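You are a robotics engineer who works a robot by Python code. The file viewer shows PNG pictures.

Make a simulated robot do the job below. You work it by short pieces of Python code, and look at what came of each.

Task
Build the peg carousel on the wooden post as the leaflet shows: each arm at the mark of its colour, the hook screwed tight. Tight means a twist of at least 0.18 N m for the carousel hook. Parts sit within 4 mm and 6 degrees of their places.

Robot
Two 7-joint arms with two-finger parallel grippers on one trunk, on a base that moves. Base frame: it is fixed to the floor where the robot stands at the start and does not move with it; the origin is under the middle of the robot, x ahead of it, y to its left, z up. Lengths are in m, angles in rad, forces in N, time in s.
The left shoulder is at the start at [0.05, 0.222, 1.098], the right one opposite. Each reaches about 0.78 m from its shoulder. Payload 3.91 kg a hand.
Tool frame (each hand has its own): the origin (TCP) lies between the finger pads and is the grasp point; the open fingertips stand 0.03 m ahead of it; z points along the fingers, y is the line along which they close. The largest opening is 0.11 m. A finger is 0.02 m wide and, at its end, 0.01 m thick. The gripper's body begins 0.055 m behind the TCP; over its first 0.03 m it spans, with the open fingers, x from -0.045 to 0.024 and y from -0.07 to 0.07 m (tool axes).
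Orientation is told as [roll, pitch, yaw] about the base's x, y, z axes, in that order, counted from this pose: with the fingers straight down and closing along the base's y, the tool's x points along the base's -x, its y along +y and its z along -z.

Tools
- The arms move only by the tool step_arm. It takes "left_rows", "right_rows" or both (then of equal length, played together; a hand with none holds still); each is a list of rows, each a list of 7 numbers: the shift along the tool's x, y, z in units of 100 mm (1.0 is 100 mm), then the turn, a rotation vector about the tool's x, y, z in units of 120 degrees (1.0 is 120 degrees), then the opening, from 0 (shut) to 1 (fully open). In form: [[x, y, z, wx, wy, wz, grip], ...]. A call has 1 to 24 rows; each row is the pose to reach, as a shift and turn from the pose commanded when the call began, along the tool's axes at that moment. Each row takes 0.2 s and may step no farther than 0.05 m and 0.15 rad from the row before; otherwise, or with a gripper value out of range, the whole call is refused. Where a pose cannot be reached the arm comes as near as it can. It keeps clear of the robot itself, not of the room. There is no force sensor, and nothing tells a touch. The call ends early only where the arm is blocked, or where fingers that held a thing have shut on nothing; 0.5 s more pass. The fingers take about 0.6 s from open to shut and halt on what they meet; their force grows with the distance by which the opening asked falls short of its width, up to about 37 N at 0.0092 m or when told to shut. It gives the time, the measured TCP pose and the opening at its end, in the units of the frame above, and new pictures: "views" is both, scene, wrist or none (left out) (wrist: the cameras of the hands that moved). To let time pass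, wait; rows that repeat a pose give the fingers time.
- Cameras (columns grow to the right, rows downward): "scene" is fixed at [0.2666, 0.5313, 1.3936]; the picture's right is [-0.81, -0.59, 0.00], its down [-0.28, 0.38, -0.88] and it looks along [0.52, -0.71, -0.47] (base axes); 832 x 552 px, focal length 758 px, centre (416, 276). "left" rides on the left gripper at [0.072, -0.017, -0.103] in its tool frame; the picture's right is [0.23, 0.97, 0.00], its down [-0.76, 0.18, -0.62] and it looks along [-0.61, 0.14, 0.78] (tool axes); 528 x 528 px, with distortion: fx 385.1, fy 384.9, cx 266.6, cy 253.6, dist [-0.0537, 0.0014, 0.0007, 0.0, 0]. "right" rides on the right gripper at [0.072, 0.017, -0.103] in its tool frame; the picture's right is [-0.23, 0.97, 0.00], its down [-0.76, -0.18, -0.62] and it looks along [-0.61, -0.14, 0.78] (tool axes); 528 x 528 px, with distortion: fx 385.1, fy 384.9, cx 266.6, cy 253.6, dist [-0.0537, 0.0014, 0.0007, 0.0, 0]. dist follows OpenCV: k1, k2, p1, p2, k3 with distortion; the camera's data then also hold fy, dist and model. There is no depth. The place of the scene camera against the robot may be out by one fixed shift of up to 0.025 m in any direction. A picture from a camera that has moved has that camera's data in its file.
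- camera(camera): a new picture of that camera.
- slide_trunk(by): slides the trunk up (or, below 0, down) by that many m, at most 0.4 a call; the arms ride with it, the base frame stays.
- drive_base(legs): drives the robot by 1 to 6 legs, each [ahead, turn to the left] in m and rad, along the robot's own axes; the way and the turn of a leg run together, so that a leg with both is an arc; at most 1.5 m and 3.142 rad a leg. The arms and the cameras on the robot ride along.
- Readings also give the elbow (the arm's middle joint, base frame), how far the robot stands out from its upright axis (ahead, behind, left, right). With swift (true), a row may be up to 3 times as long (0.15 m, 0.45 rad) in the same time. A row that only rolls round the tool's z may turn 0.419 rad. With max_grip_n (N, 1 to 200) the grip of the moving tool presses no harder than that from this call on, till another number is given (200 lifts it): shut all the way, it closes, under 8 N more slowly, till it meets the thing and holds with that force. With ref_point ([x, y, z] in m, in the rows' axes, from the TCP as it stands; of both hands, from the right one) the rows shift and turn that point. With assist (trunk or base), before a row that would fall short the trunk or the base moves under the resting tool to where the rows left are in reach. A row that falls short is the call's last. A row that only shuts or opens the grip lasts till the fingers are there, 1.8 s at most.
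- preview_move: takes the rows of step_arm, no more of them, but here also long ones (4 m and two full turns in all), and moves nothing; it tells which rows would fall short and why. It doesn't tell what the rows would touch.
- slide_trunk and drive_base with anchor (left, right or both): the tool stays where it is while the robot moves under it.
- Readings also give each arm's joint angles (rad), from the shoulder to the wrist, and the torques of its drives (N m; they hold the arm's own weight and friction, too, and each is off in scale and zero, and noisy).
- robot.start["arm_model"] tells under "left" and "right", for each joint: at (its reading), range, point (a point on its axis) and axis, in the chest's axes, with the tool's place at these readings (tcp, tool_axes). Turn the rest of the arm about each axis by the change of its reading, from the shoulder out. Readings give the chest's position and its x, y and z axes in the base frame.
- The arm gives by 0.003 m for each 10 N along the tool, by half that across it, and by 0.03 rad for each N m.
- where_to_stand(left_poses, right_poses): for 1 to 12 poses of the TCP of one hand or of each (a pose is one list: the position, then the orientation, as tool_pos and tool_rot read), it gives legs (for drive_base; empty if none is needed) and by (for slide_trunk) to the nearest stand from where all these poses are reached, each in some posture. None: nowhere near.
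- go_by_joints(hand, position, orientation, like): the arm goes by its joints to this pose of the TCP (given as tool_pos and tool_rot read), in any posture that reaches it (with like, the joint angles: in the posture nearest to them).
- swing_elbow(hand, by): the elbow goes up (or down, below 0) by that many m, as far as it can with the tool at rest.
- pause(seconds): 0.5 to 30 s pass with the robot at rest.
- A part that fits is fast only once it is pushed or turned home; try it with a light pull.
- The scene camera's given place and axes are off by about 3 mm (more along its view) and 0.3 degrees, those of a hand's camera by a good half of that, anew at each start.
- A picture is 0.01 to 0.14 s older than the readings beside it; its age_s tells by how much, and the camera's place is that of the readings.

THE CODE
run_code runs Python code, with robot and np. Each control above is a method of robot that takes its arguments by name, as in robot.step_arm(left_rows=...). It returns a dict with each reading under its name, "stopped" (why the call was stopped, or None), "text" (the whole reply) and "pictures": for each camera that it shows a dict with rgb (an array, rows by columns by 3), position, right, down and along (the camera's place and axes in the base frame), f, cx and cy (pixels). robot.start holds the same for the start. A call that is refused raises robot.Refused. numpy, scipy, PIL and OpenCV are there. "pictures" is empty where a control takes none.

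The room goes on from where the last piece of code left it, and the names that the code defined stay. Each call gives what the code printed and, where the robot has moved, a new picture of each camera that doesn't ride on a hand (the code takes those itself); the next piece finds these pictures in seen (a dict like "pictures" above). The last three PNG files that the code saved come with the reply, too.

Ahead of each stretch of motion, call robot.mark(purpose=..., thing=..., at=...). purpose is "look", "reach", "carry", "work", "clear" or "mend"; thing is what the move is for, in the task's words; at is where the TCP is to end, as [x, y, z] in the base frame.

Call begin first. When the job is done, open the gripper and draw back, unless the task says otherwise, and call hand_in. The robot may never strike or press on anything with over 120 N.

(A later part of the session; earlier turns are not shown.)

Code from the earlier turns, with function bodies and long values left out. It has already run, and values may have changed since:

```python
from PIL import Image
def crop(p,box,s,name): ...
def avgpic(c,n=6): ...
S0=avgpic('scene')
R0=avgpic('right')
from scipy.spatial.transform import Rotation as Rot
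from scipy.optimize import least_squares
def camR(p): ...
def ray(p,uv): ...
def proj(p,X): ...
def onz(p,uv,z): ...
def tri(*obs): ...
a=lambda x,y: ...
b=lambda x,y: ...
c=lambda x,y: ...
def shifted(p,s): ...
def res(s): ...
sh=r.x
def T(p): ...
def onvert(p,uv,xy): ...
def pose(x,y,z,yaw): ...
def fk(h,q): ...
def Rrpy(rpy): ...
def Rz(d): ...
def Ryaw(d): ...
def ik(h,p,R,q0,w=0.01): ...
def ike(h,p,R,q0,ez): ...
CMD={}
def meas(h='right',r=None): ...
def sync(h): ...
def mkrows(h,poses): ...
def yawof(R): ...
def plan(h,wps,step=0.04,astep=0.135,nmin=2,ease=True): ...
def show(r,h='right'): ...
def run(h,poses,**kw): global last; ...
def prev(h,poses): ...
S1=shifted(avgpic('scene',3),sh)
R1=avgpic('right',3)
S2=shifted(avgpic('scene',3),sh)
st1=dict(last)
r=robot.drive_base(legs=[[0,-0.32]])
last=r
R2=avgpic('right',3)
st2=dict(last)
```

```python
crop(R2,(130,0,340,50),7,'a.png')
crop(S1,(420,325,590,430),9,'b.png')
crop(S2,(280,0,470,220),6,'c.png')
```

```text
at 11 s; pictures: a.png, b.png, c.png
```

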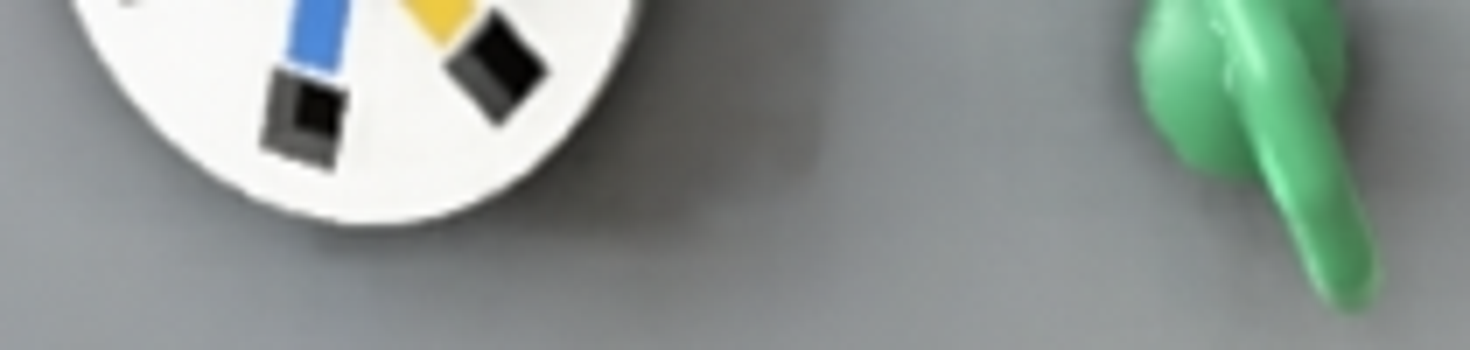

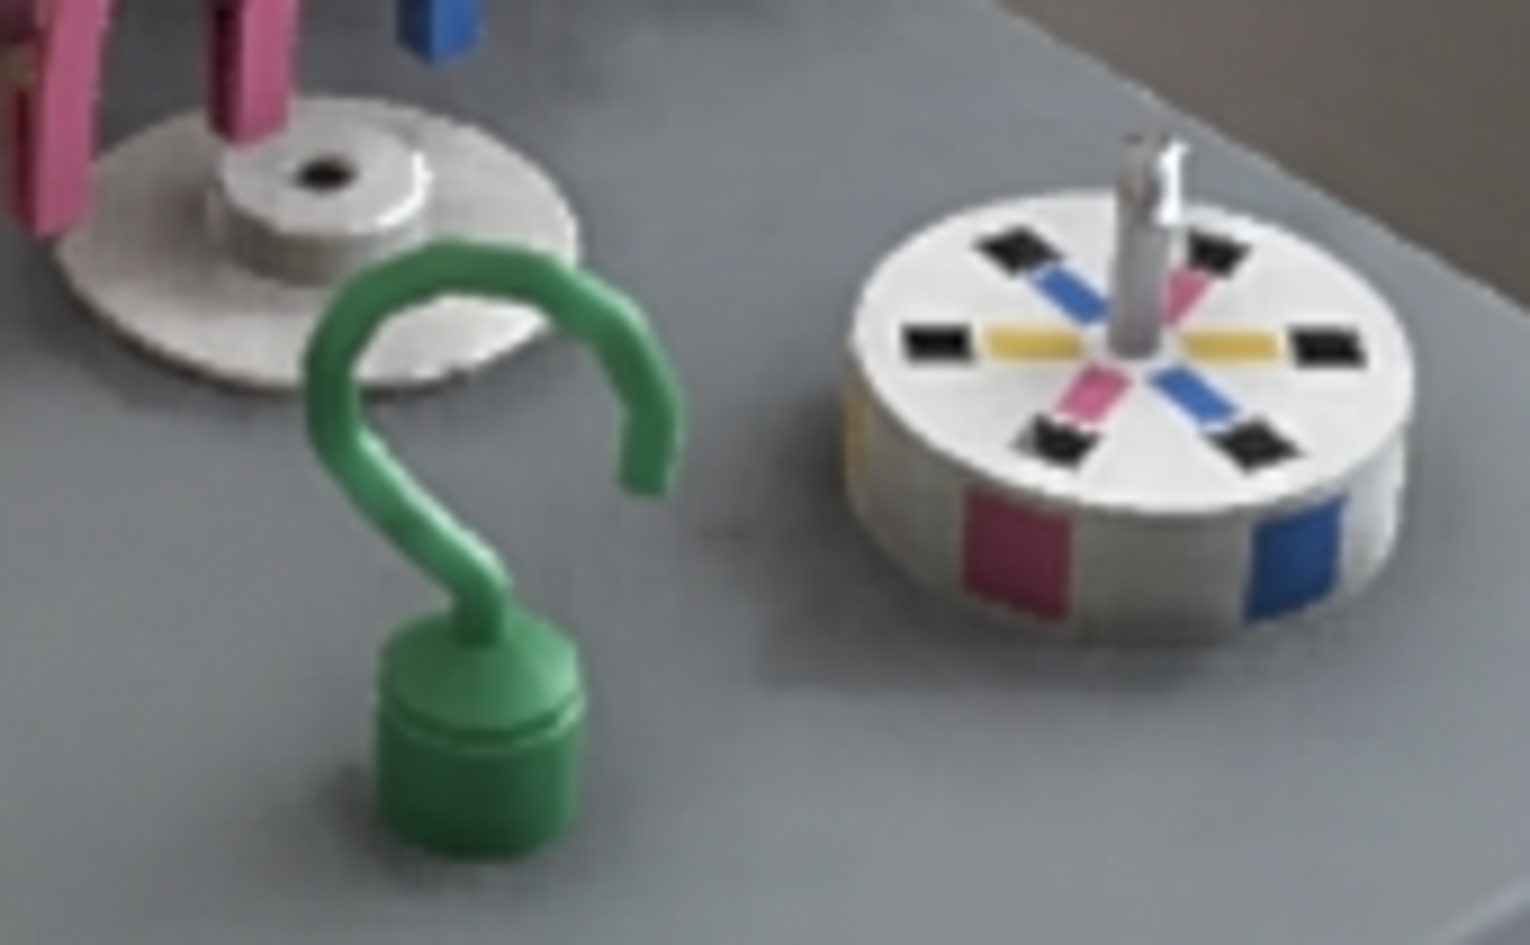

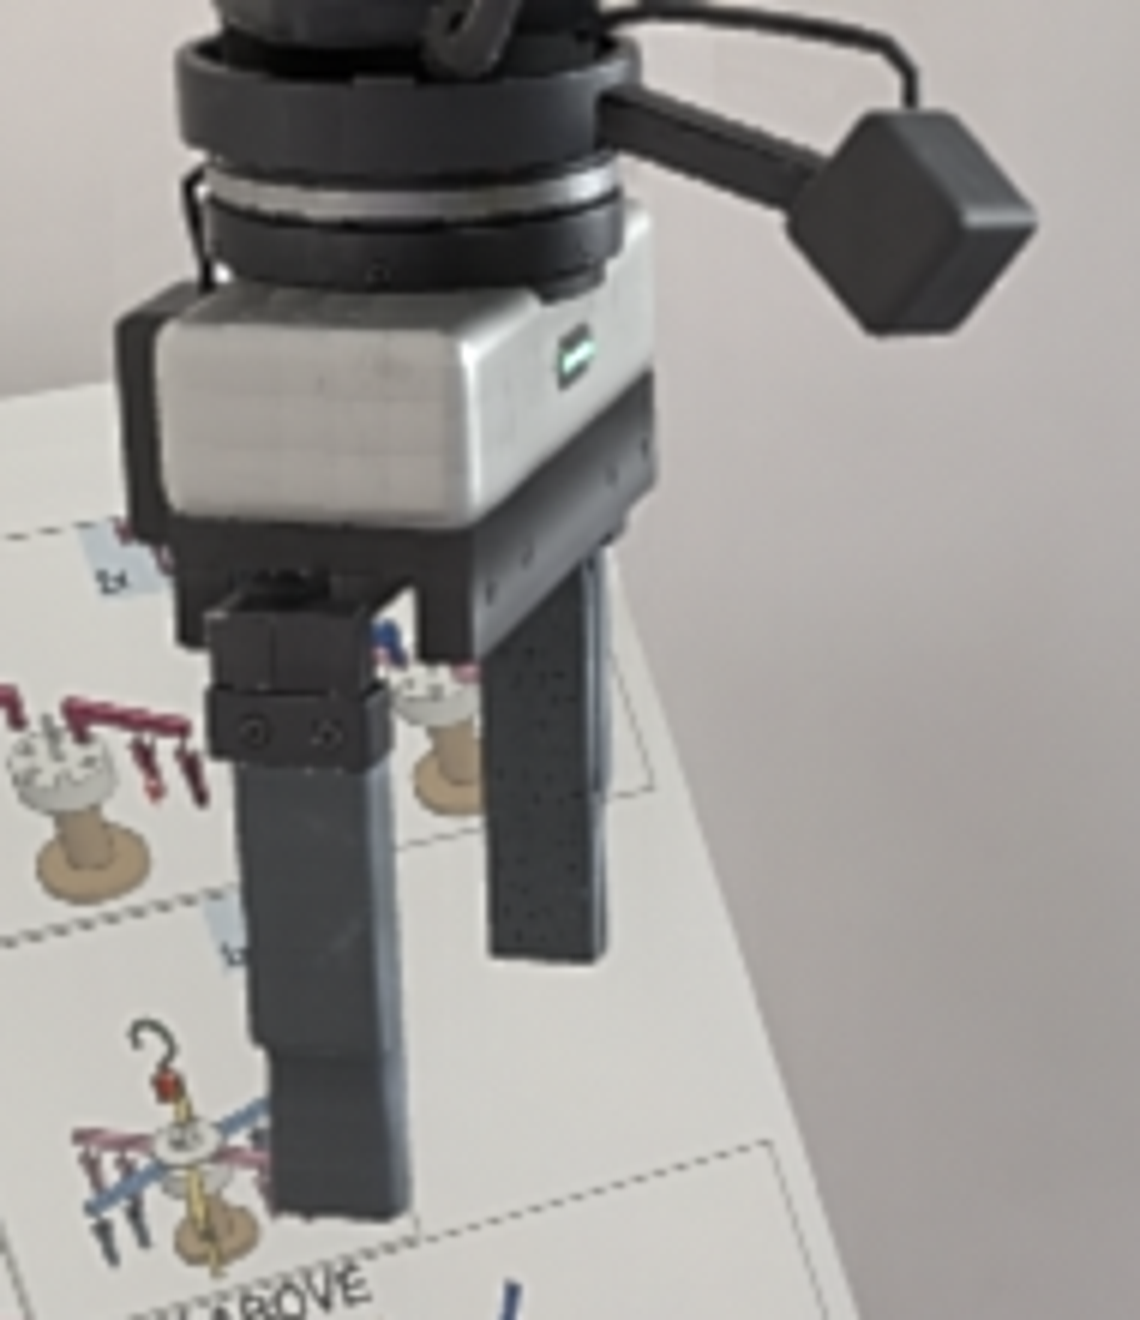

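```python
V={'S':('scene',S0),'R0':('hand',R0),'R1':('hand',R1),'R2':('hand',R2)}
OBS=[]
def add(v,box,s,d,sig=0.4):
    for n,(x,y) in d.items(): OBS.append((v,n,np.array([box[0]+x/s,box[1]+y/s]),sig))
add('S',(420,325),9,dict(hP1=(1058,442),hY1=(937,343),hB1=(1017,249),hP2=(1213,253),hY2=(1328,347),hB2=(1254,445),cap=(324,174)))
add('S',(230,370),9,dict(k0=(393,184),k1=(447,230),k2=(598,158),k3=(547,114)),0.6)
add('S',(330,230),5.5,dict(a0i=(144,279),a0o=(420,468),a1i=(270,233),a1o=(550,413),a2i=(397,190),a2o=(675,361),a3i=(511,148),a3o=(793,310),a4i=(628,109),a4o=(911,265),a5o=(1020,221),rackfoot=(290,785)),0.6)
add('R0',(290,170),8,dict(hP1=(838,440),hY1=(777,568),hB1=(612,608),hP2=(510,520),hY2=(568,386),hB2=(738,343),cap=(801,948)))
add('R1',(290,45),12,dict(k2=(673,816),k1=(908,955),k0=(824,1078),k3=(592,955)),0.5)
add('R1',(0,0),7,dict(cap=(544,53),a0o=(985,455),a0i=(778,1205),a1o=(668,308),a1i=(510,1097),a2o=(350,156),a2i=(232,987),rackfoot=(1215,530)),0.5)
add('R2',(420,60),11,dict(k2=(840,840),k1=(1063,872),k0=(1003,995),k3=(785,957)),0.5)
add('R2',(85,65),6,dict(cap=(849,281),a0o=(1338,515),a0i=(1215,1065),a1o=(1102,475),a1i=(1017,1041),a2o=(864,441),a2i=(812,1018),a3o=(620,410),a3i=(608,995),a4o=(378,378),a4i=(398,970),a5o=(130,347)),0.5)
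add('R2',(130,0),7,dict(hB1=(304,118),hY1=(497,68)))
def adj(p,dt,dr,vt=np.zeros(3),vr=np.zeros(3)):
    """dt,dr: mount error in camera axes; vt,vr: reading error in base axes"""
    q=dict(p);Rc=camR(p);Rn=Rot.from_rotvec(vr).as_matrix()@Rc@Rot.from_rotvec(dr).as_matrix()
    q['position']=np.array(p['position'])+Rc@dt+vt;q['right'],q['down'],q['along']=Rn.T;return q
def BA(verbose=True):
    global CAL,PT,VV
    names=sorted({o[1] for o in OBS});names=[n for n in names if sum(o[1]==n for o in OBS)>1]
    hv=[v for v in V if V[v][0]=='hand']
    X0=np.array([tri(*[(V[o[0]][1],o[2]) for o in OBS if o[1]==n])[0] for n in names])
    ob={v:[o for o in OBS if o[0]==v and o[1] in names] for v in V}
    def cams(x):
        return {v:(adj(p,x[0:3],x[3:6]) if k=='scene' else adj(p,x[6:9],x[9:12],*x[12+6*hv.index(v):18+6*hv.index(v)].reshape(2,3))) for v,(k,p) in V.items()}
    n0=12+6*len(hv);sg=np.r_[[.015]*3,[.004]*3,[.0012]*3,[.0025]*3,np.tile([.0006]*3+[.0012]*3,len(hv))]
    def f(x):
        C=cams(x);X=x[n0:].reshape(-1,3);out=[x[:n0]/sg]
        for v,os_ in ob.items():
            if os_: out.append(((proj(C[v],X[[names.index(o[1]) for o in os_]])-np.array([o[2] for o in os_]))/np.array([[o[3]] for o in os_])).ravel())
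        return np.concatenate(out)
    r=least_squares(f,np.r_[np.zeros(n0),X0.ravel()],x_scale=0.001,loss='soft_l1',f_scale=2)
    sd=np.sqrt(np.diag(np.linalg.inv(r.jac.T@r.jac)))
    CAL=r.x[:12];PT=dict(zip(names,r.x[n0:].reshape(-1,3)));VV=cams(r.x)
    print('rms',np.sqrt(np.mean(r.fun[n0:]**2)),'max',np.abs(r.fun[n0:]).max(),'\ncal mm/mrad',(CAL*1000).round(1),'\n sd',(sd[:12]*1000).round(1))
    for i,v in enumerate(hv): print(' ',v,(r.x[12+6*i:18+6*i]*1000).round(1))
    if verbose:
        for i,n in enumerate(names):
            if verbose is True or n.startswith(verbose): print(n,PT[n],(sd[n0+3*i:n0+3*i+3]*1000).round(1))
BA()
HC=lambda p:adj(p,CAL[6:9],CAL[9:12]); SC=lambda p:adj(p,CAL[0:3],CAL[3:6])
S=VV['S'];u9=lambda x,y:(420+x/9,325+y/9)
hk=tri((S,u9(481,690)),(VV['R2'],(130+1240/7,62/7)));print('hook',hk);hk=hk[0]
for n,u in dict(top=(490,243),neck=(480,635),rim=(480,700),base=(477,808)).items(): print(n,onvert(S,u9(*u),hk))
hub=np.mean([PT[n] for n in PT if n[0]=='h'],0);print('hub',hub,onvert(S,u9(1153,150),hub))
fr=onz(S,u9(1150,508),hub[2]);print(np.linalg.norm(fr-hub),onvert(S,u9(1140,645),fr))
print('wall side table edge',[T(onz(VV['R1'],u,0.797)) for u in [(525,44),(345,268)]])
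```

```text
rms 0.5088075284167813 max 1.6164598474867375 
cal mm/mrad [-3.5 14.9  1.9 -1.4 -1.6  0.   0.4  0.2  0.  -0.3 -1.3  1.5] 
 sd [3.3 3.5 2.9 3.4 3.2 2.8 1.2 1.2 1.2 2.2 2.3 1.9]
  R0 [ 0.  -0.1  0.  -0.2 -0.2 -0.1]
  R1 [-0.4  0.1  0.   0.   0.  -0.8]
  R2 [ 0.4  0.  -0.1  0.1  0.1  0.4]
a0i [ 0.8577 -0.1369  0.8952] [2.1 1.8 2.1]
a0o [ 0.7516 -0.1068  0.8943] [1.7 1.6 2. ]
a1i [ 0.8469 -0.173   0.8957] [2.1 1.9 2.2]
a1o [ 0.7407 -0.1434  0.8947] [1.7 1.7 2. ]
a2i [ 0.8366 -0.2097  0.8956] [2.1 2.  2.2]
a2o [ 0.73   -0.1792  0.8951] [1.7 1.7 2. ]
a3i [ 0.8261 -0.246   0.8962] [2.2 2.1 2.3]
a3o [ 0.719  -0.2153  0.8963] [1.8 1.8 2.2]
a4i [ 0.8152 -0.2828  0.8961] [2.3 2.3 2.5]
a4o [ 0.7083 -0.2509  0.8966] [1.8 2.  2.2]
a5o [ 0.6981 -0.2873  0.8965] [1.8 2.1 2.3]
cap [ 0.7289 -0.1882  0.8159] [1.7 1.8 2.1]
hB1 [ 0.6298 -0.2194  0.8247] [1.6 1.8 1.9]
hB2 [ 0.5799 -0.1959  0.8248] [1.6 1.7 2. ]
hP1 [ 0.6024 -0.1806  0.8249] [1.6 1.8 2. ]
hP2 [ 0.6063 -0.2351  0.8252] [1.7 1.8 2. ]
hY1 [ 0.6277 -0.1918  0.8247] [1.6 1.7 1.9]
hY2 [ 0.5821 -0.2234  0.8249] [1.7 1.8 2. ]
k0 [0.7787 0.0947 0.8883] [1.7 1.6 2.1]
k1 [0.7676 0.0976 0.8882] [1.7 1.6 2.1]
k2 [0.7617 0.0766 0.8883] [1.7 1.6 2. ]
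k3 [0.7729 0.0738 0.8883] [1.7 1.6 2. ]
rackfoot [ 0.7815 -0.0961  0.8004] [1.9 1.8 2.5]
hook (array([ 0.6412, -0.0928,  0.8188]), [0.0001, 0.0001])
top [ 0.6423 -0.0922  0.89  ]
neck [ 0.6415 -0.0926  0.8278]
rim [ 0.6412 -0.0928  0.8171]
base [ 0.641  -0.0929  0.7991]
hub [ 0.6047 -0.2077  0.8249] [ 0.6046 -0.2077  0.8577]
0.039154218963337956 [ 0.5842 -0.1743  0.8017]
wall side table edge [array([0.5858, 0.432 , 0.797 ]), array([0.9341, 0.4268, 0.797 ])]
at 11 s; pictures: none, as the robot has not moved
```

```python
def tochest(p,R):
    A=np.array(last['chest axes']).T;return A.T@(np.array(p)-last['chest position']),A.T@R
q,e=ike('right',*tochest([0.6047,-0.2077,0.95],Ryaw(-85.9)),np.array([1.5,1.2,-1.5,2.2,-1.5,1.6,-1]),0.0);print(q,e)
for ez in (-0.05,0.05):print(ike('right',*tochest([0.6047,-0.2077,0.95],Ryaw(-85.9)),np.array([1.5,1.2,-1.5,2.2,-1.5,1.6,-1]),ez))
for ez in (-0.15,-0.1,-0.05,0,0.05):print(ez,ike('right',*tochest([0.6047,-0.2077,0.834],Ryaw(-85.9)),np.array([1.5,1.2,-1.5,2.2,-1.5,1.6,-1]),ez))
q0=np.array(last['right_joint angles'])
for t in np.linspace(0,1,6):
    p_,R_,_=fk('right',q0+(q-q0)*t);print(np.array(last['chest axes']).T@p_+last['chest position'],R_[:,2])
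```

```text
[ 1.7214  1.6461 -1.5498  2.2883 -1.466   1.707  -0.8972] 1.0001925850636086e-14
(array([ 2.8079,  1.7208, -2.5656,  2.2891, -1.5211,  1.8421, -0.8877]), np.float64(0.003960529636365124))
(array([ 0.5314,  1.7604, -0.4535,  2.2882, -1.3914,  1.5277, -0.9228]), np.float64(9.980495861250669e-11))
-0.15 (array([ 2.3138,  1.6911, -2.5656,  2.2675, -1.7991,  1.4204, -0.9117]), np.float64(0.026572599162394763))
-0.1 (array([ 2.3087,  1.6795, -2.5656,  2.265 , -1.7954,  1.4147, -0.9061]), np.float64(0.015761973581746726))
-0.05 (array([ 2.304 ,  1.6684, -2.5656,  2.2626, -1.7917,  1.4094, -0.9008]), np.float64(0.005357949071202675))
0 (array([ 1.1366,  1.6197, -1.4461,  2.2614, -1.7553,  1.3207, -0.8801]), np.float64(3.4963847662920307e-10))
0.05 (array([-0.1106,  1.7678, -0.299 ,  2.2614, -1.6815,  1.1301, -0.85  ]), np.float64(2.4670212948643106e-09))
[ 0.6696 -0.1328  1.1401] [ 0.0012 -0.0003 -1.    ]
[ 0.6373 -0.2272  1.1216] [ 0.0379 -0.0333 -0.9987]
[ 0.6053 -0.2749  1.0737] [ 0.0327  0.0101 -0.9994]
[ 0.592  -0.2753  1.0169] [ 0.0125  0.0679 -0.9976]
[ 0.5956 -0.2449  0.9729] [-0.0067  0.0764 -0.9971]
[ 0.6047 -0.2077  0.95  ] [ 0.      0.0001 -1.    ]
at 11 s; pictures: none, as the robot has not moved
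```

```python
q,e=ike('right',*tochest([0.6047,-0.2077,0.93],Ryaw(-85.9)),np.array([1.5,1.2,-1.5,2.2,-1.5,1.6,-1]),0.0)
robot.mark(purpose='reach',thing='hub',at=[0.6047,-0.2077,0.834])
r=robot.go_by_joints(hand='right',position=[0.6047,-0.2077,0.93],orientation=[0,0,float(np.radians(-85.9))],like=list(map(float,q)));last=r
CMD['right']=(np.array([0.6047,-0.2077,0.93]),Ryaw(-85.9));show(r);print(r['text'])
R3=avgpic('right',3);crop(R3,(0,0,528,360),2.6,'a.png');st3=dict(last)
```

```text
t 14.5 stopped None | pos [0.6039, -0.2083, 0.9303] rot [0.005, 0.002, -1.502] open 0.11 
   q [1.531, 1.651, -1.442, 2.299, -1.51, 1.632, -0.897] tau [4.45, 0.3, 5.14, -0.69, 0.07, 0.09, 0.0] elbow [0.3821, -0.3861, 1.1029] chest [0.2846, 0.127, 1.0985]
   meas-cmd mm [-0.8 -0.6  0.3] deg [ 0.13 -0.28 -0.16]
time_s: 14.5
left_tool_pos: [0.4682, 0.4055, 0.6797]
left_tool_rot: [0.001, 0.003, 0.446]
left_opening: 0.1099
left_joint angles: [-0.487, 0.627, -0.175, 2.283, 0.445, -1.625, 0.864]
left_joint torques: [0.82, 3.47, 1.44, 4.34, 0.14, -0.17, 0.04]
left_elbow: [0.2009, 0.5141, 0.8748]
right_tool_pos: [0.6039, -0.2083, 0.9303]
right_tool_rot: [0.005, 0.002, -1.502]
right_opening: 0.11
right_joint angles: [1.531, 1.651, -1.442, 2.299, -1.51, 1.632, -0.897]
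right_joint torques: [4.45, 0.3, 5.14, -0.69, 0.07, 0.09, 0.0]
right_elbow: [0.3821, -0.3861, 1.1029]
trunk travel left (down, up): [-0.34, 0.142]
robot x, y, heading: [0.2851, 0.1273, 0.099]
stands out: [0.358, 0.293, 0.464, 0.583]
chest position: [0.2846, 0.127, 1.0985]
chest axes: [[0.9954, 0.0955, 0.0], [-0.0955, 0.9954, 0.0], [0.0, 0.0, 1.0]]
at 14 s; pictures: scene, a.png
```

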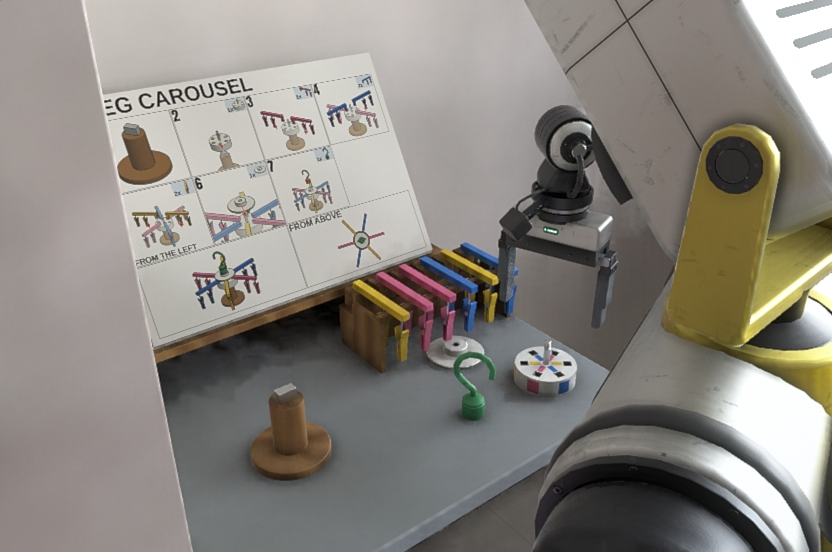

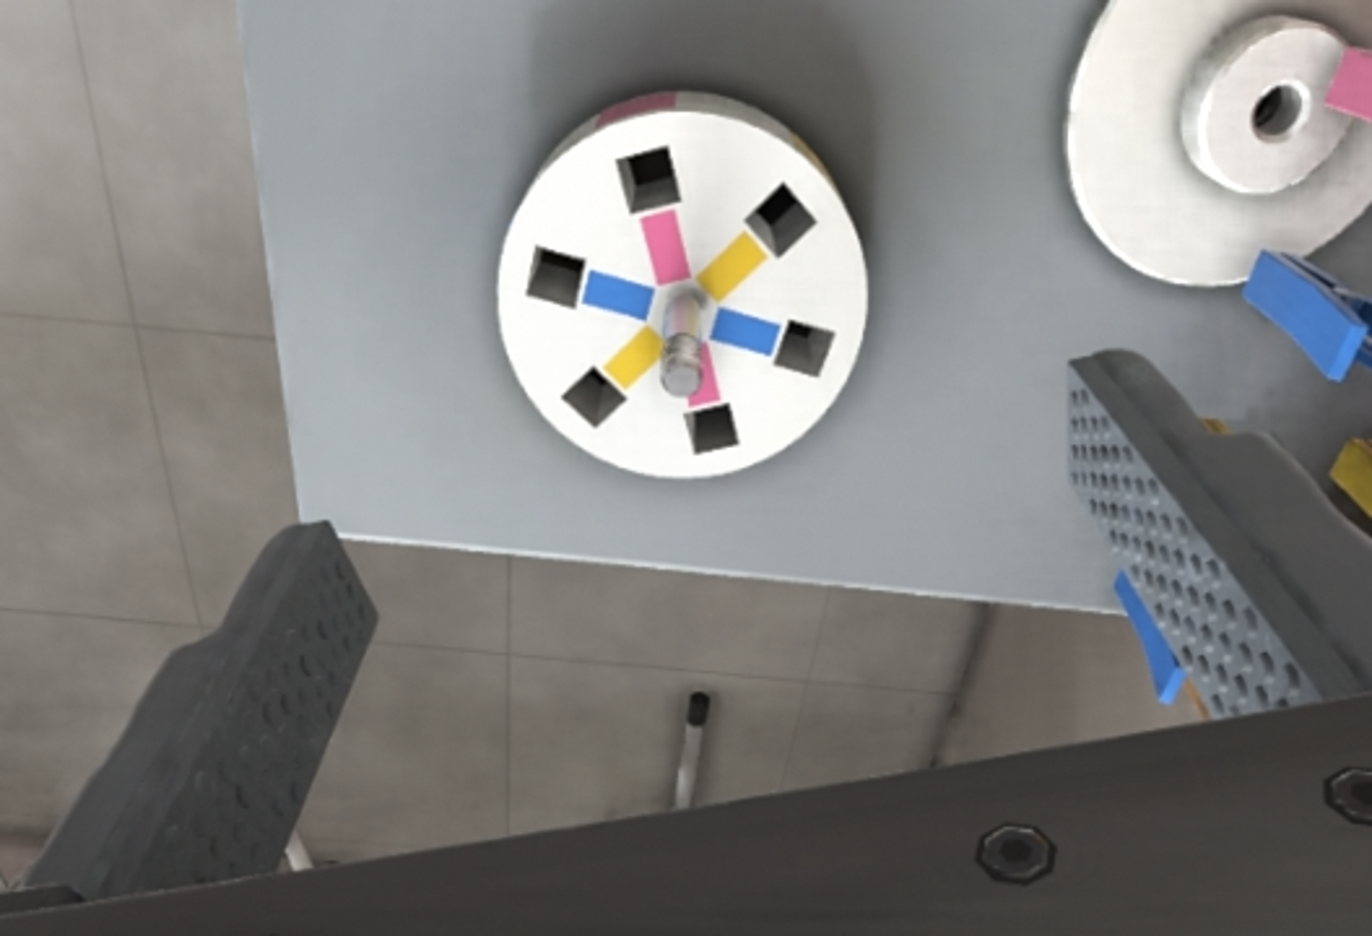

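```python
from scipy.ndimage import map_coordinates, gaussian_filter1d
from PIL import ImageDraw
def seg(A,B,n,m=0.15):
    A=np.array(A,float);B=np.array(B,float);t=np.linspace(m,1-m,n)[:,None];d=(B-A)/np.linalg.norm(B-A)
    return np.hstack([A+(B-A)*t,np.tile(d,(n,1))])
def poly(pts,n,m=0.2): return np.vstack([seg(pts[i],pts[(i+1)%len(pts)],n,m) for i in range(len(pts))])
def circ(r,z,n=60,a0=0,a1=360):
    t=np.radians(np.linspace(a0,a1,n,endpoint=False));return np.stack([r*np.cos(t),r*np.sin(t),0*t+z,-np.sin(t),np.cos(t),0*t],1)
def xf(E,R,t): return np.hstack([E[:,:3]@R.T+t,E[:,3:6]@R.T])
def pe(p,E):
    u=proj(p,E[:,:3]);t=proj(p,E[:,:3]+1e-4*E[:,3:6])-u;t/=np.linalg.norm(t,axis=1)[:,None]
    return u,np.stack([-t[:,1],t[:,0]],1)   # for a ccw (from above) outline: normal points outward
def findedge(img,u,n,w,pol=None,thr=6):
    s=np.arange(-w-1.5,w+1.51,0.125);U=u[:,None,:]+n[:,None,:]*s[None,:,None]
    img=img if img.ndim==3 else img[...,None]
    prof=np.stack([map_coordinates(img[...,k].astype(float),[U[...,1]-0.5,U[...,0]-0.5],order=1,mode='nearest') for k in range(img.shape[2])],-1)
    g=gaussian_filter1d(prof,5,axis=1,order=1)*8
    G=np.sqrt((g**2).mean(-1)) if pol is None else g.mean(-1)*np.asarray(pol).reshape(-1,1)
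    G[:,np.abs(s)>w]=-1;i=G.argmax(1);gm=G[np.arange(len(i)),i]
    ok=(gm>thr)&(np.abs(s[i])<w-0.1)&(u[:,0]>2)&(u[:,1]>2)&(u[:,0]<img.shape[1]-2)&(u[:,1]<img.shape[0]-2)
    return u+n*s[i][:,None],ok
def fit(p,model,x0,sig,pol=None,ws=(5,3,1.5,1.5),img=None,mask=None,thr=6):
    x=np.array(x0,float);x0=x.copy();sig=np.array(sig,float);img=p['rgb'] if img is None else img
    for w in ws:
        u,n=pe(p,model(x));e,ok=findedge(img,u,n,w,pol,thr)
        if mask is not None: ok&=mask(u)
        f=lambda y:np.r_[((proj(p,model(y)[:,:3])-e)*n).sum(1)[ok]/0.3,(y-x0)/sig]
        r=least_squares(f,x,x_scale=sig,loss='soft_l1' if w>2 else 'cauchy',f_scale=1.5);x=r.x
    return x,dict(n=int(ok.sum()),N=len(ok),rms=round(float(np.median(np.abs(r.fun[:ok.sum()]))*0.3),3))
def over(p,Es,box,s,name):
    im=Image.fromarray(p['rgb']).crop(box).resize((int((box[2]-box[0])*s),int((box[3]-box[1])*s)),Image.BICUBIC);d=ImageDraw.Draw(im)
    for E,col in zip(Es,['red','lime','cyan','magenta','orange']):
        for u in (proj(p,np.atleast_2d(E)[:,:3])-box[:2])*s: d.ellipse([u[0]-1.5,u[1]-1.5,u[0]+1.5,u[1]+1.5],fill=col)
    im.save(name)
HG=dict(rh=0.0273,a=0.005,b=0.005,R=0.039)
def hublocal(rh,a_,b_,R_):
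    sq=poly([(rh-a_,-b_,0),(rh+a_,-b_,0),(rh+a_,b_,0),(rh-a_,b_,0)],5)
    return np.vstack([xf(sq,Rz(60*k),0) for k in range(6)]+[circ(R_,0,60)])
hubpol=np.r_[np.ones(120),-np.ones(60)]
def Rtilt(x): return Rot.from_rotvec(np.radians([x[1],x[2],0])).as_matrix()@Rz(x[0])
hubm=lambda x:xf(hublocal(*x[6:10]),Rtilt(x[3:6]),x[:3])
p=HC(R3)
x,info=fit(p,hubm,[*hub,94.1,0,0,0.0273,0.005,0.005,0.039],[.01,.01,1e-5,5,1e-3,1e-3,.002,.002,.002,.002],hubpol);print(x,info)
over(p,[hubm(x)],(180,20,350,200),7,'a.png')
HN=['hP1','hB2','hY2','hP2','hB1','hY1']
def holes(x): return np.array([x[:3]+Rtilt(x[3:6])@Rz(60*k)@[x[6],0,0] for k in range(6)])
V['R3']=('hand',R3);OBS=[o for o in OBS if not(o[0]=='R0' and o[1][0]=='h')]
for n,u in zip(HN,proj(p,holes(x))): OBS.append(('R3',n,u,0.15))
x0_,info=fit(VV['R0'],hubm,x,[.01,.01,.01,5,1,1,1e-6,.002,.002,.002],hubpol,ws=(3,2,1.5,1.5));print(x0_,info)
for n,u in zip(HN,proj(VV['R0'],holes(x0_))): OBS.append(('R0',n,u,0.2))
add('R3',(0,0),2.6,dict(cap=(1279,110)),0.5)
BA(('h','k'))
```

```text
[ 0.6041 -0.2086  0.8249 94.5437 -0.     -0.      0.0272  0.0052  0.0052  0.0387] {'n': 180, 'N': 180, 'rms': 0.117}
[ 0.6011 -0.2085  0.8299 94.5196 -0.1466 -0.0821  0.0272  0.0047  0.0048  0.0389] {'n': 174, 'N': 180, 'rms': 0.123}
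rms 0.552392503014091 max 1.7382133363665275 
cal mm/mrad [-3.2 15.3  1.9 -1.8 -1.1  0.4  0.2 -0.3 -0.3  0.7 -1.8  2. ] 
 sd [3.1 3.4 2.7 3.3 3.1 2.7 0.7 0.9 1.1 1.8 1.9 1.8]
  R0 [-0.1 -0.3 -0.2 -0.4  0.2 -0.1]
  R1 [-0.4  0.2 -0.1  0.4 -0.  -0.5]
  R2 [ 0.3 -0.1  0.  -0.1  0.3  0.7]
  R3 [ 0.1  0.1  0.3 -0.1 -0.1 -0.6]
hB1 [ 0.6286 -0.2199  0.824 ] [0.6 0.7 1.6]
hB2 [ 0.5792 -0.1964  0.8238] [0.6 0.7 1.6]
hP1 [ 0.6018 -0.1809  0.8239] [0.6 0.7 1.6]
hP2 [ 0.6061 -0.2354  0.8238] [0.6 0.7 1.6]
hY1 [ 0.6265 -0.1926  0.824 ] [0.6 0.7 1.6]
hY2 [ 0.5814 -0.2237  0.8238] [0.6 0.7 1.5]
k0 [0.778  0.0946 0.8877] [1.  1.  1.9]
k1 [0.7669 0.0975 0.8877] [1.  1.  1.9]
k2 [0.761  0.0765 0.8877] [1.  0.9 1.9]
k3 [0.7722 0.0737 0.8877] [1.  0.9 1.9]
at 14 s; pictures: a.png
```

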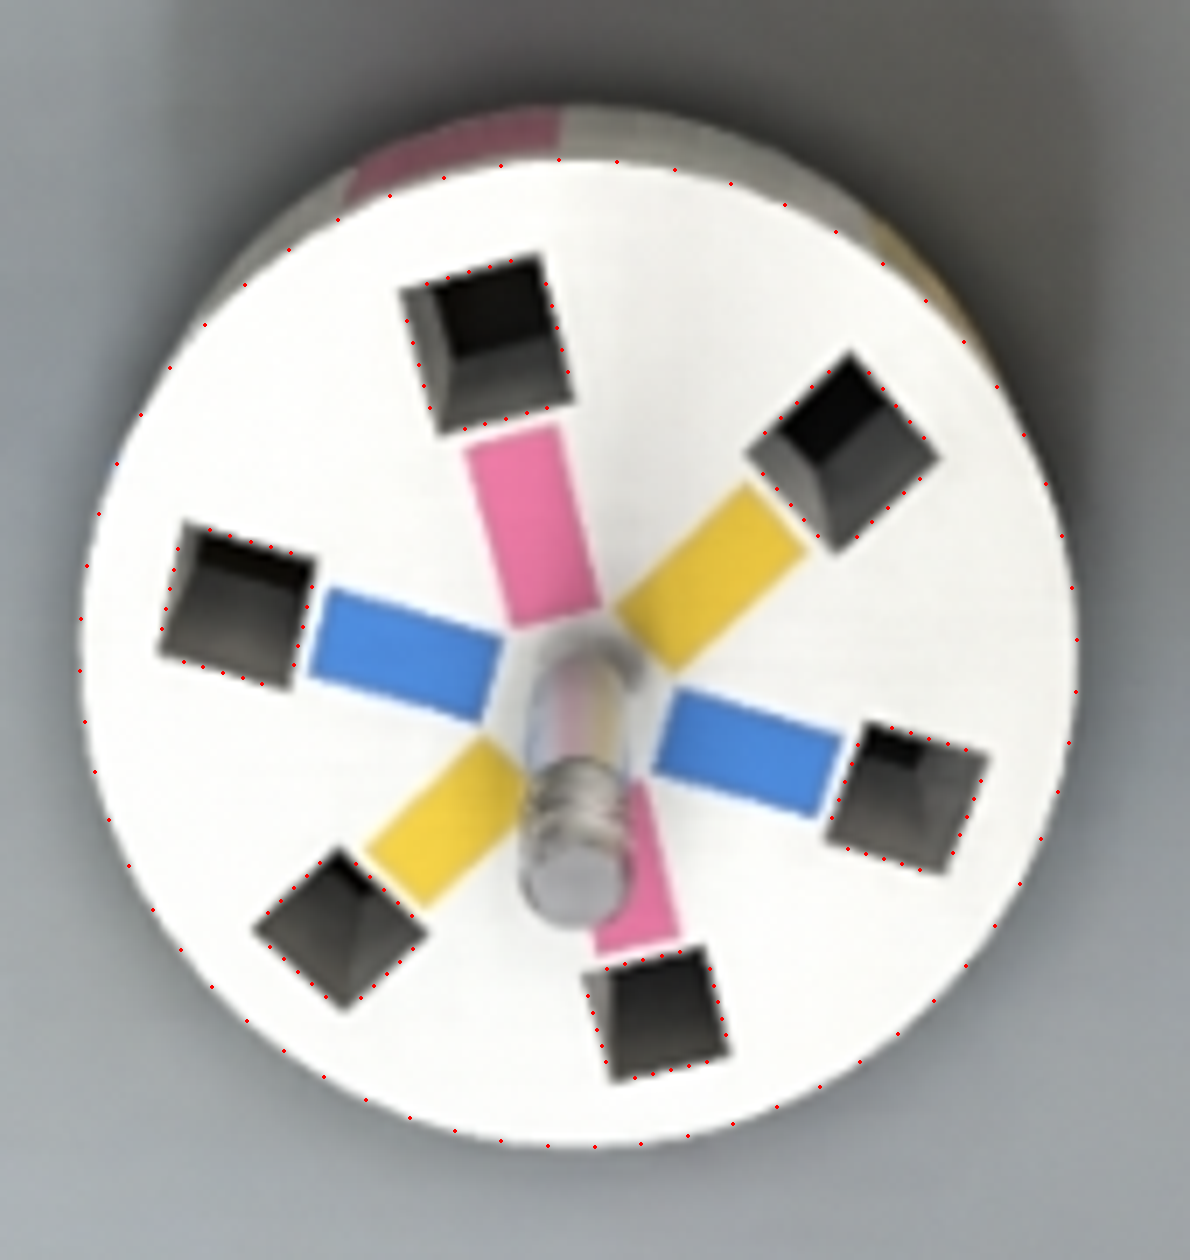

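```python
H='right'
def go(wps,**kw):
    pk={k:kw.pop(k) for k in ('step','astep','nmin','ease') if k in kw}
    return run(H,plan(H,wps,**pk),**kw)
def grip(g,**kw): return run(H,[(CMD[H][0],CMD[H][1],g)],**kw)
def snap(n=3):
    p=avgpic('right',n);p['tool']=meas();p['cmd']=CMD[H];p['q']=last['right_joint angles'];return p
go([([0.6045,-0.2077,0.836],0.3,0.86)],step=0.035)
R4=snap()
grip(0.0)
R5=snap()
crop(R4,(0,0,528,360),2.2,'a.png');crop(R5,(0,0,528,360),2.2,'b.png')
```

```text
t 15.8 stopped None | pos [0.606, -0.2086, 0.8353] rot [-0.003, 0.001, -1.495] open 0.094 
   q [1.318, 1.614, -1.609, 2.257, -1.747, 1.342, -0.888] tau [4.5, 2.75, 5.16, 0.43, 0.01, 0.04, 0.01] elbow [0.3906, -0.3873, 1.0955] chest [0.2846, 0.127, 1.0985]
   meas-cmd mm [ 1.5 -0.9 -0.7] deg [ 0.04  0.18 -0.06]
t 16.7 stopped None | pos [0.6061, -0.2086, 0.8354] rot [-0.003, 0.001, -1.495] open 0.0765 
   q [1.318, 1.614, -1.609, 2.258, -1.749, 1.342, -0.888] tau [4.17, 2.31, 5.14, 0.39, 0.01, -0.04, -0.02] elbow [0.3906, -0.3873, 1.0955] chest [0.2846, 0.127, 1.0985]
   meas-cmd mm [ 1.6 -0.9 -0.6] deg [ 0.04  0.18 -0.06]
at 17 s; pictures: scene, a.png, b.png
```

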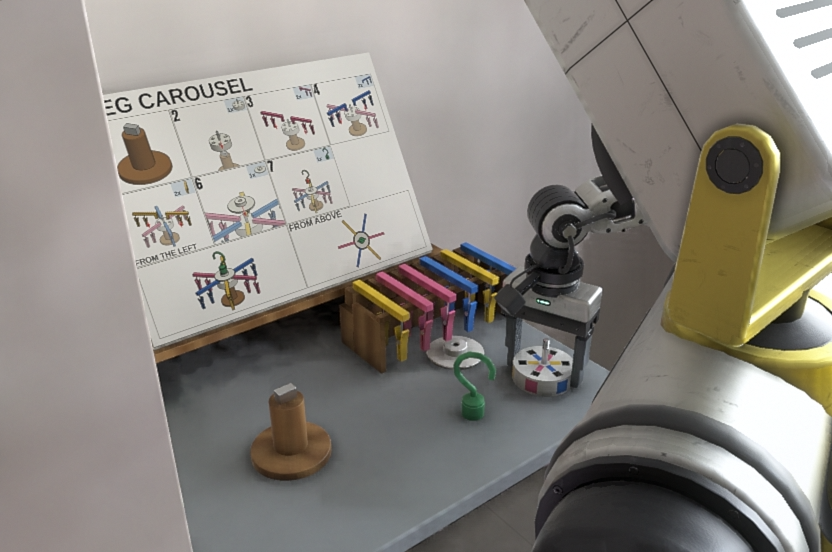

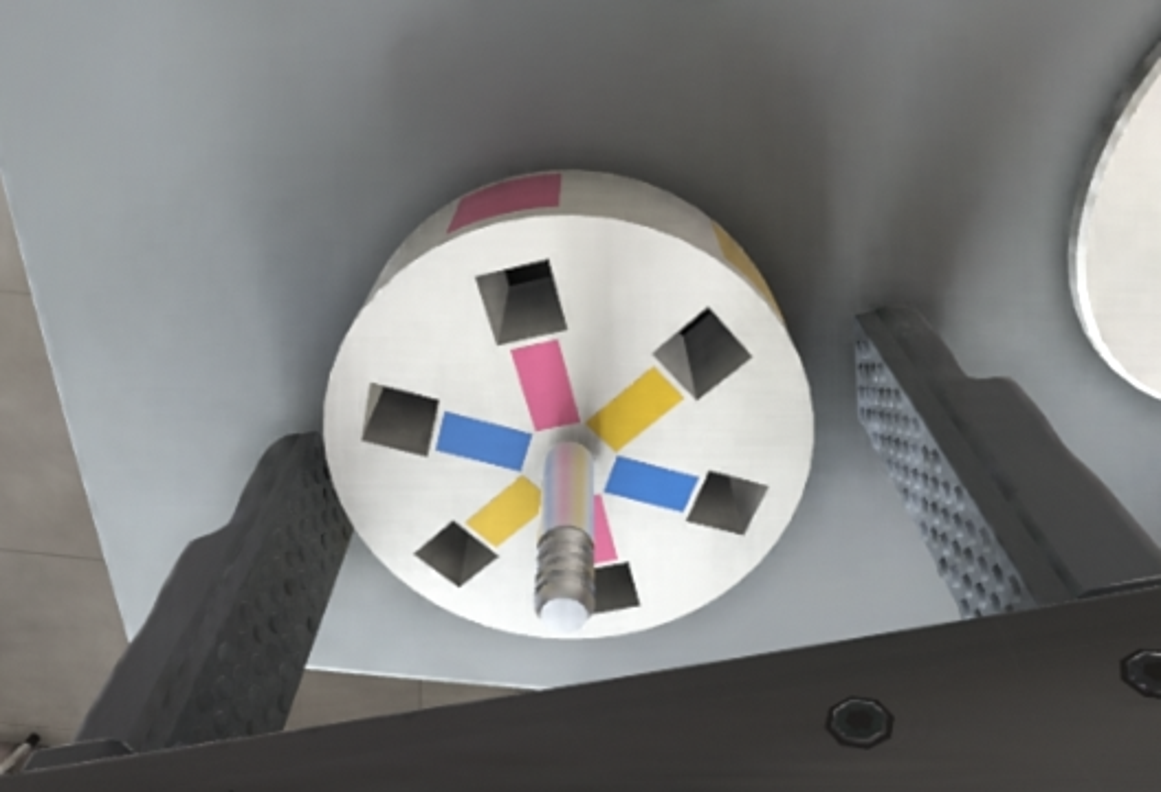

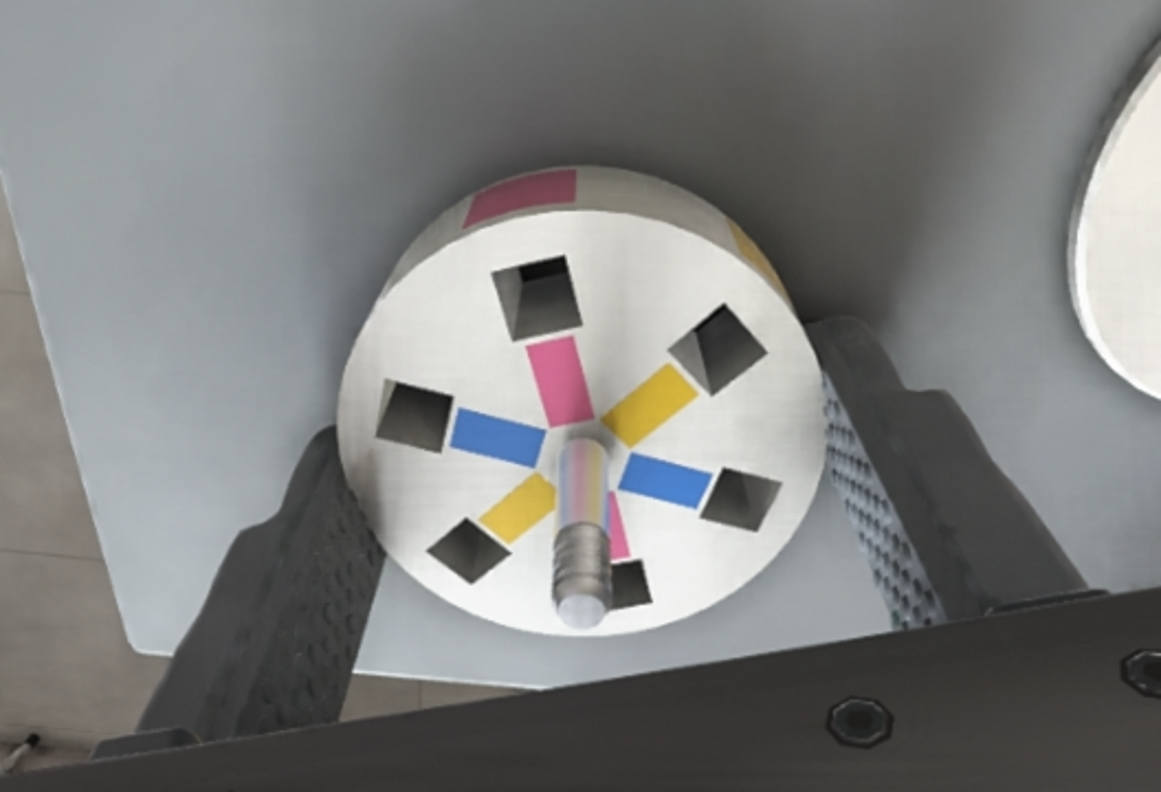

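```python
p=HC(R4)
x4,info=fit(p,hubm,[0.6039,-0.2081,0.824,94.5,0,0,0.0273,0.0052,0.0052,0.0389],[.01,.01,.01,5,1,1,1e-6,.002,.002,.002],hubpol,ws=(6,4,2,1.5,1.5));print(x4,info)
V['R4']=('hand',R4)
for n,u in zip(HN,proj(p,holes(x4))): OBS.append(('R4',n,u,0.15))
BA(('h','k'))
p=HC(R5)
x5,info=fit(p,hubm,[0.6062,-0.208,0.824,94.5,0,0,np.linalg.norm(PT['hP1']-PT['hP2'])/2,0.0052,0.0052,0.0389],[.01,.01,.01,5,1,1,1e-6,.002,.002,.002],hubpol,ws=(6,4,2,1.5,1.5));print(x5,x5[6:]*1000,info)
tp,tR=R5['tool'];print('hub in tool',tR.T@(x5[:3]-tp))
print('cam in tool',tR.T@(R5['position']-tp),'\n',tR.T@camR(R5))
for pp,st in ((R3,st3),(R2,st2),(R1,st1),(R0,robot.start)):
    tp_,tR_=meas('right',st);print(tR_.T@(pp['position']-tp_),(tR_.T@camR(pp)).T.ravel())
```

```text
[ 0.604  -0.2076  0.8249 94.4611  0.0216  0.174   0.0273  0.0053  0.0053  0.0389] {'n': 176, 'N': 180, 'rms': 0.114}
rms 0.5351432328543277 max 1.7534461352345452 
cal mm/mrad [-3.2 14.8  2.4 -2.1 -1.   0.1  0.2 -0.2 -0.3  0.9 -1.5  2.2] 
 sd [3.1 3.4 2.5 3.3 3.1 2.7 0.7 0.9 1.  1.8 1.9 1.8]
  R0 [ 0.1 -0.2 -0.1 -0.3 -0.  -0.1]
  R1 [-0.4  0.2 -0.1  0.3  0.  -0.6]
  R2 [ 0.3 -0.1  0.  -0.1  0.3  0.7]
  R3 [ 0.1  0.3  0.7 -0.1  0.  -0.4]
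  R4 [-0.1 -0.2 -0.4  0.1 -0.2 -0.2]
hB1 [ 0.6286 -0.2198  0.8243] [0.6 0.7 1.4]
hB2 [ 0.5792 -0.1963  0.8243] [0.6 0.6 1.4]
hP1 [ 0.6018 -0.1808  0.8243] [0.6 0.6 1.5]
hP2 [ 0.6061 -0.2353  0.8243] [0.6 0.7 1.4]
hY1 [ 0.6265 -0.1925  0.8244] [0.6 0.6 1.5]
hY2 [ 0.5814 -0.2235  0.8243] [0.6 0.6 1.4]
k0 [0.7779 0.0944 0.888 ] [1.  0.9 1.8]
k1 [0.7668 0.0973 0.888 ] [1.  0.9 1.8]
k2 [0.7609 0.0764 0.888 ] [0.9 0.8 1.8]
k3 [0.7721 0.0736 0.888 ] [0.9 0.8 1.8]
[ 0.6063 -0.2078  0.8246 94.443  -0.05    0.1442  0.0273  0.0053  0.0053  0.0389] [27.3461  5.2924  5.2808 38.9322] {'n': 171, 'N': 180, 'rms': 0.112}
hub in tool [0.0008 0.0003 0.0108]
cam in tool [ 0.0706  0.0172 -0.1051] 
 [[-0.2265 -0.762  -0.6067]
 [ 0.974  -0.1769 -0.1415]
 [ 0.0005 -0.6229  0.7823]]
[ 0.071   0.0182 -0.1028] [-0.2245  0.9745  0.0009 -0.7612 -0.1748 -0.6246 -0.6085 -0.1409  0.781 ]
[ 0.073   0.0144 -0.1031] [-0.2289  0.9735 -0.0002 -0.7611 -0.179  -0.6234 -0.6069 -0.1425  0.7819]
[ 0.0732  0.0149 -0.1024] [-0.2287  0.9735 -0.0002 -0.7616 -0.179  -0.6228 -0.6064 -0.1423  0.7824]
[ 0.0723  0.0159 -0.1031] [-0.2269  0.9739  0.0018 -0.7621 -0.1764 -0.623  -0.6064 -0.1427  0.7822]
at 17 s; pictures: none, as the robot has not moved
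```

```python
az,pt=np.radians(13.12),np.radians(38.53)
MT=np.array([0.0721,0.0167,-0.1031]);_r=np.array([-np.sin(az),np.cos(az),0]);_a=np.array([-np.cos(az)*np.sin(pt),-np.sin(az)*np.sin(pt),np.cos(pt)]);MR=np.stack([_r,np.cross(_a,_r),_a],1)
def fuse(p,tool=None):
    tp,tR=tool or p['tool'];cR=camR(p)@MR.T
    Rm=Rot.from_matrix([tR,cR]).mean().as_matrix();pm=(tp+np.array(p['position'])-Rm@MT)/2
    q=dict(p);q['position']=pm+Rm@MT;q['right'],q['down'],q['along']=(Rm@MR).T;q['ftool']=(pm,Rm);q['tool']=(tp,tR);return q
for v,pp,st in (('R0',R0,robot.start),('R1',R1,st1),('R2',R2,st2),('R3',R3,st3)): V[v]=('hand',fuse(pp,meas('right',st)))
V['R4']=('hand',fuse(R4))
def snap(n=3):
    p=avgpic('right',n);p['tool']=meas();p['cmd']=CMD[H];p['q']=last['right_joint angles'];return fuse(p)
BA(('hP','k'))
keym=lambda x:xf(poly([(-x[4],-x[5],0),(x[4],-x[5],0),(x[4],x[5],0),(-x[4],x[5],0)],12,0.15),Rz(x[3]),x[:3])
kc=np.mean([PT['k%d'%i] for i in range(4)],0)
for v in ('R1','R2','S'):
    print(v,fit(VV[v],keym,[*kc,74.4,.0108,.0058],[.003,.003,1e-6,5,.001,.001],-np.ones(48),ws=(2,1.5,1.5),img=VV[v]['rgb'][...,2]))
discm=lambda x:xf(circ(x[3],0,120),np.eye(3),x[:3])
rb=lambda p:p['rgb'][...,0].astype(float)-p['rgb'][...,2]
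def cylsil(p,c,r,z0,z1,n=120):
    E=xf(circ(r,0,n),np.eye(3),np.array([c[0],c[1],0]));t=np.linspace(0,2*np.pi,n,endpoint=False)
    facing=((np.array(p['position'][:2])-E[:,:2])*np.stack([np.cos(t),np.sin(t)],1)).sum(1)>0
    return facing
for v in ('R1','R2'):
    p=VV[v];fc=cylsil(p,kc,.045,0,0)
    def m(x):
        E=discm(x);E[fc,2]-=0.009;return E
    print(v,fit(p,m,[kc[0],kc[1],0.810,0.045],[.003,.003,1e-6,.003],-np.ones(120),ws=(3,2,1.5),img=rb(p)))
p=HC(fuse(R5));RH=np.linalg.norm(PT['hP1']-PT['hP2'])/2
x5,info=fit(p,hubm,np.r_[x5[:6],RH,x5[7:]],[.01,.01,.01,5,1,1,1e-6,.002,.002,.002],hubpol,ws=(6,4,2,1.5,1.5))
tp,tR=p['ftool'];hub_t=tR.T@(x5[:3]-tp);print(RH,hub_t,x5[3]-yawof(tR))
```

```text
rms 0.5292427236197467 max 1.6908174047579414 
cal mm/mrad [-3.5 16.1  0.3 -1.7 -1.4  0.1  0.3 -0.5 -0.5  1.4 -1.4  2.3] 
 sd [3.1 3.4 2.5 3.3 3.1 2.7 0.7 0.9 1.1 1.8 1.9 1.8]
  R0 [-0.1 -0.2 -0.2 -0.4  0.3 -0.1]
  R1 [-0.3  0.3 -0.3  0.6  0.  -0.5]
  R2 [ 0.3 -0.3  0.1 -0.3  0.3  0.5]
  R3 [ 0.4  0.2  0.3 -0.1 -0.1 -0. ]
  R4 [-0.2 -0.1  0.1 -0.  -0.2 -0.4]
hP1 [ 0.6015 -0.1796  0.8237] [0.6 0.6 1.5]
hP2 [ 0.6058 -0.2342  0.8236] [0.6 0.7 1.4]
k0 [0.7777 0.0961 0.8875] [1.  0.9 1.8]
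k1 [0.7665 0.099  0.8875] [1.  0.9 1.8]
k2 [0.7607 0.078  0.8875] [0.9 0.9 1.8]
k3 [0.7718 0.0752 0.8875] [0.9 0.9 1.8]
R1 (array([ 0.7693,  0.0871,  0.8875, 74.5628,  0.0108,  0.0054]), {'n': 48, 'N': 48, 'rms': 0.126})
R2 (array([ 0.7695,  0.0869,  0.8875, 76.0445,  0.011 ,  0.0056]), {'n': 48, 'N': 48, 'rms': 0.121})
S (array([ 0.7689,  0.0874,  0.8875, 74.8363,  0.0109,  0.0062]), {'n': 48, 'N': 48, 'rms': 0.12})
R1 (array([0.7691, 0.0864, 0.81  , 0.0444]), {'n': 109, 'N': 120, 'rms': 0.122})
R2 (array([0.7688, 0.0859, 0.81  , 0.0444]), {'n': 88, 'N': 120, 'rms': 0.119})
0.02737463709204702 [0.0027 0.0001 0.0129] 180.07040572827754
at 17 s; pictures: none, as the robot has not moved
```

```python
KEY=np.array([0.7692,0.0870,0.8875])
yw=-105.57;tgt=np.array([KEY[0],KEY[1],KEY[2]+0.008+0.023])-Ryaw(yw)@hub_t;print(tgt)
robot.mark(purpose='carry',thing='hub',at=[float(tgt[0]),float(tgt[1]),0.91])
dy=yw-yawof(CMD[H][1]);p0=CMD[H][0]
pl=plan(H,[(p0+[0,0,0.06],0,0),([0.62,-0.185,0.955],dy*0.2,0),([0.745,0.04,0.96],dy*0.9,0),(tgt,dy,0)])
prev(H,pl);print(np.array([p[0] for p in pl]))
run(H,pl)
R6=snap();crop(R6,(0,0,528,360),2.6,'a.png');S6=avgpic('scene',3);crop(S6,(210,310,370,490),7,'b.png')
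```

```text
[0.7684 0.0845 0.9314]
13 every row is in reach
[[ 0.6045 -0.2077  0.8564]
 [ 0.6045 -0.2077  0.8934]
 [ 0.609  -0.2013  0.9293]
 [ 0.6219 -0.182   0.9553]
 [ 0.6409 -0.1503  0.9572]
 [ 0.6591 -0.1181  0.9583]
 [ 0.6771 -0.0858  0.959 ]
 [ 0.6948 -0.0533  0.9595]
 [ 0.7124 -0.0207  0.9598]
 [ 0.7299  0.0119  0.9599]
 [ 0.7474  0.0445  0.9595]
 [ 0.7623  0.0727  0.9415]
 [ 0.7684  0.0845  0.9314]]
t 19.8 stopped None | pos [0.7687, 0.0846, 0.9304] rot [0.005, 0.004, -1.846] open 0.0765 
   q [1.581, 0.447, -1.511, 1.538, -1.566, 1.632, -0.112] tau [13.59, 0.4, 6.36, -0.32, -0.11, -0.09, 0.05] elbow [0.6411, -0.1757, 1.1024] chest [0.2846, 0.1269, 1.0986]
   meas-cmd mm [ 0.29  0.14 -0.99] deg [ 0.14 -0.34 -0.2 ]
at 20 s; pictures: scene, a.png, b.png
```

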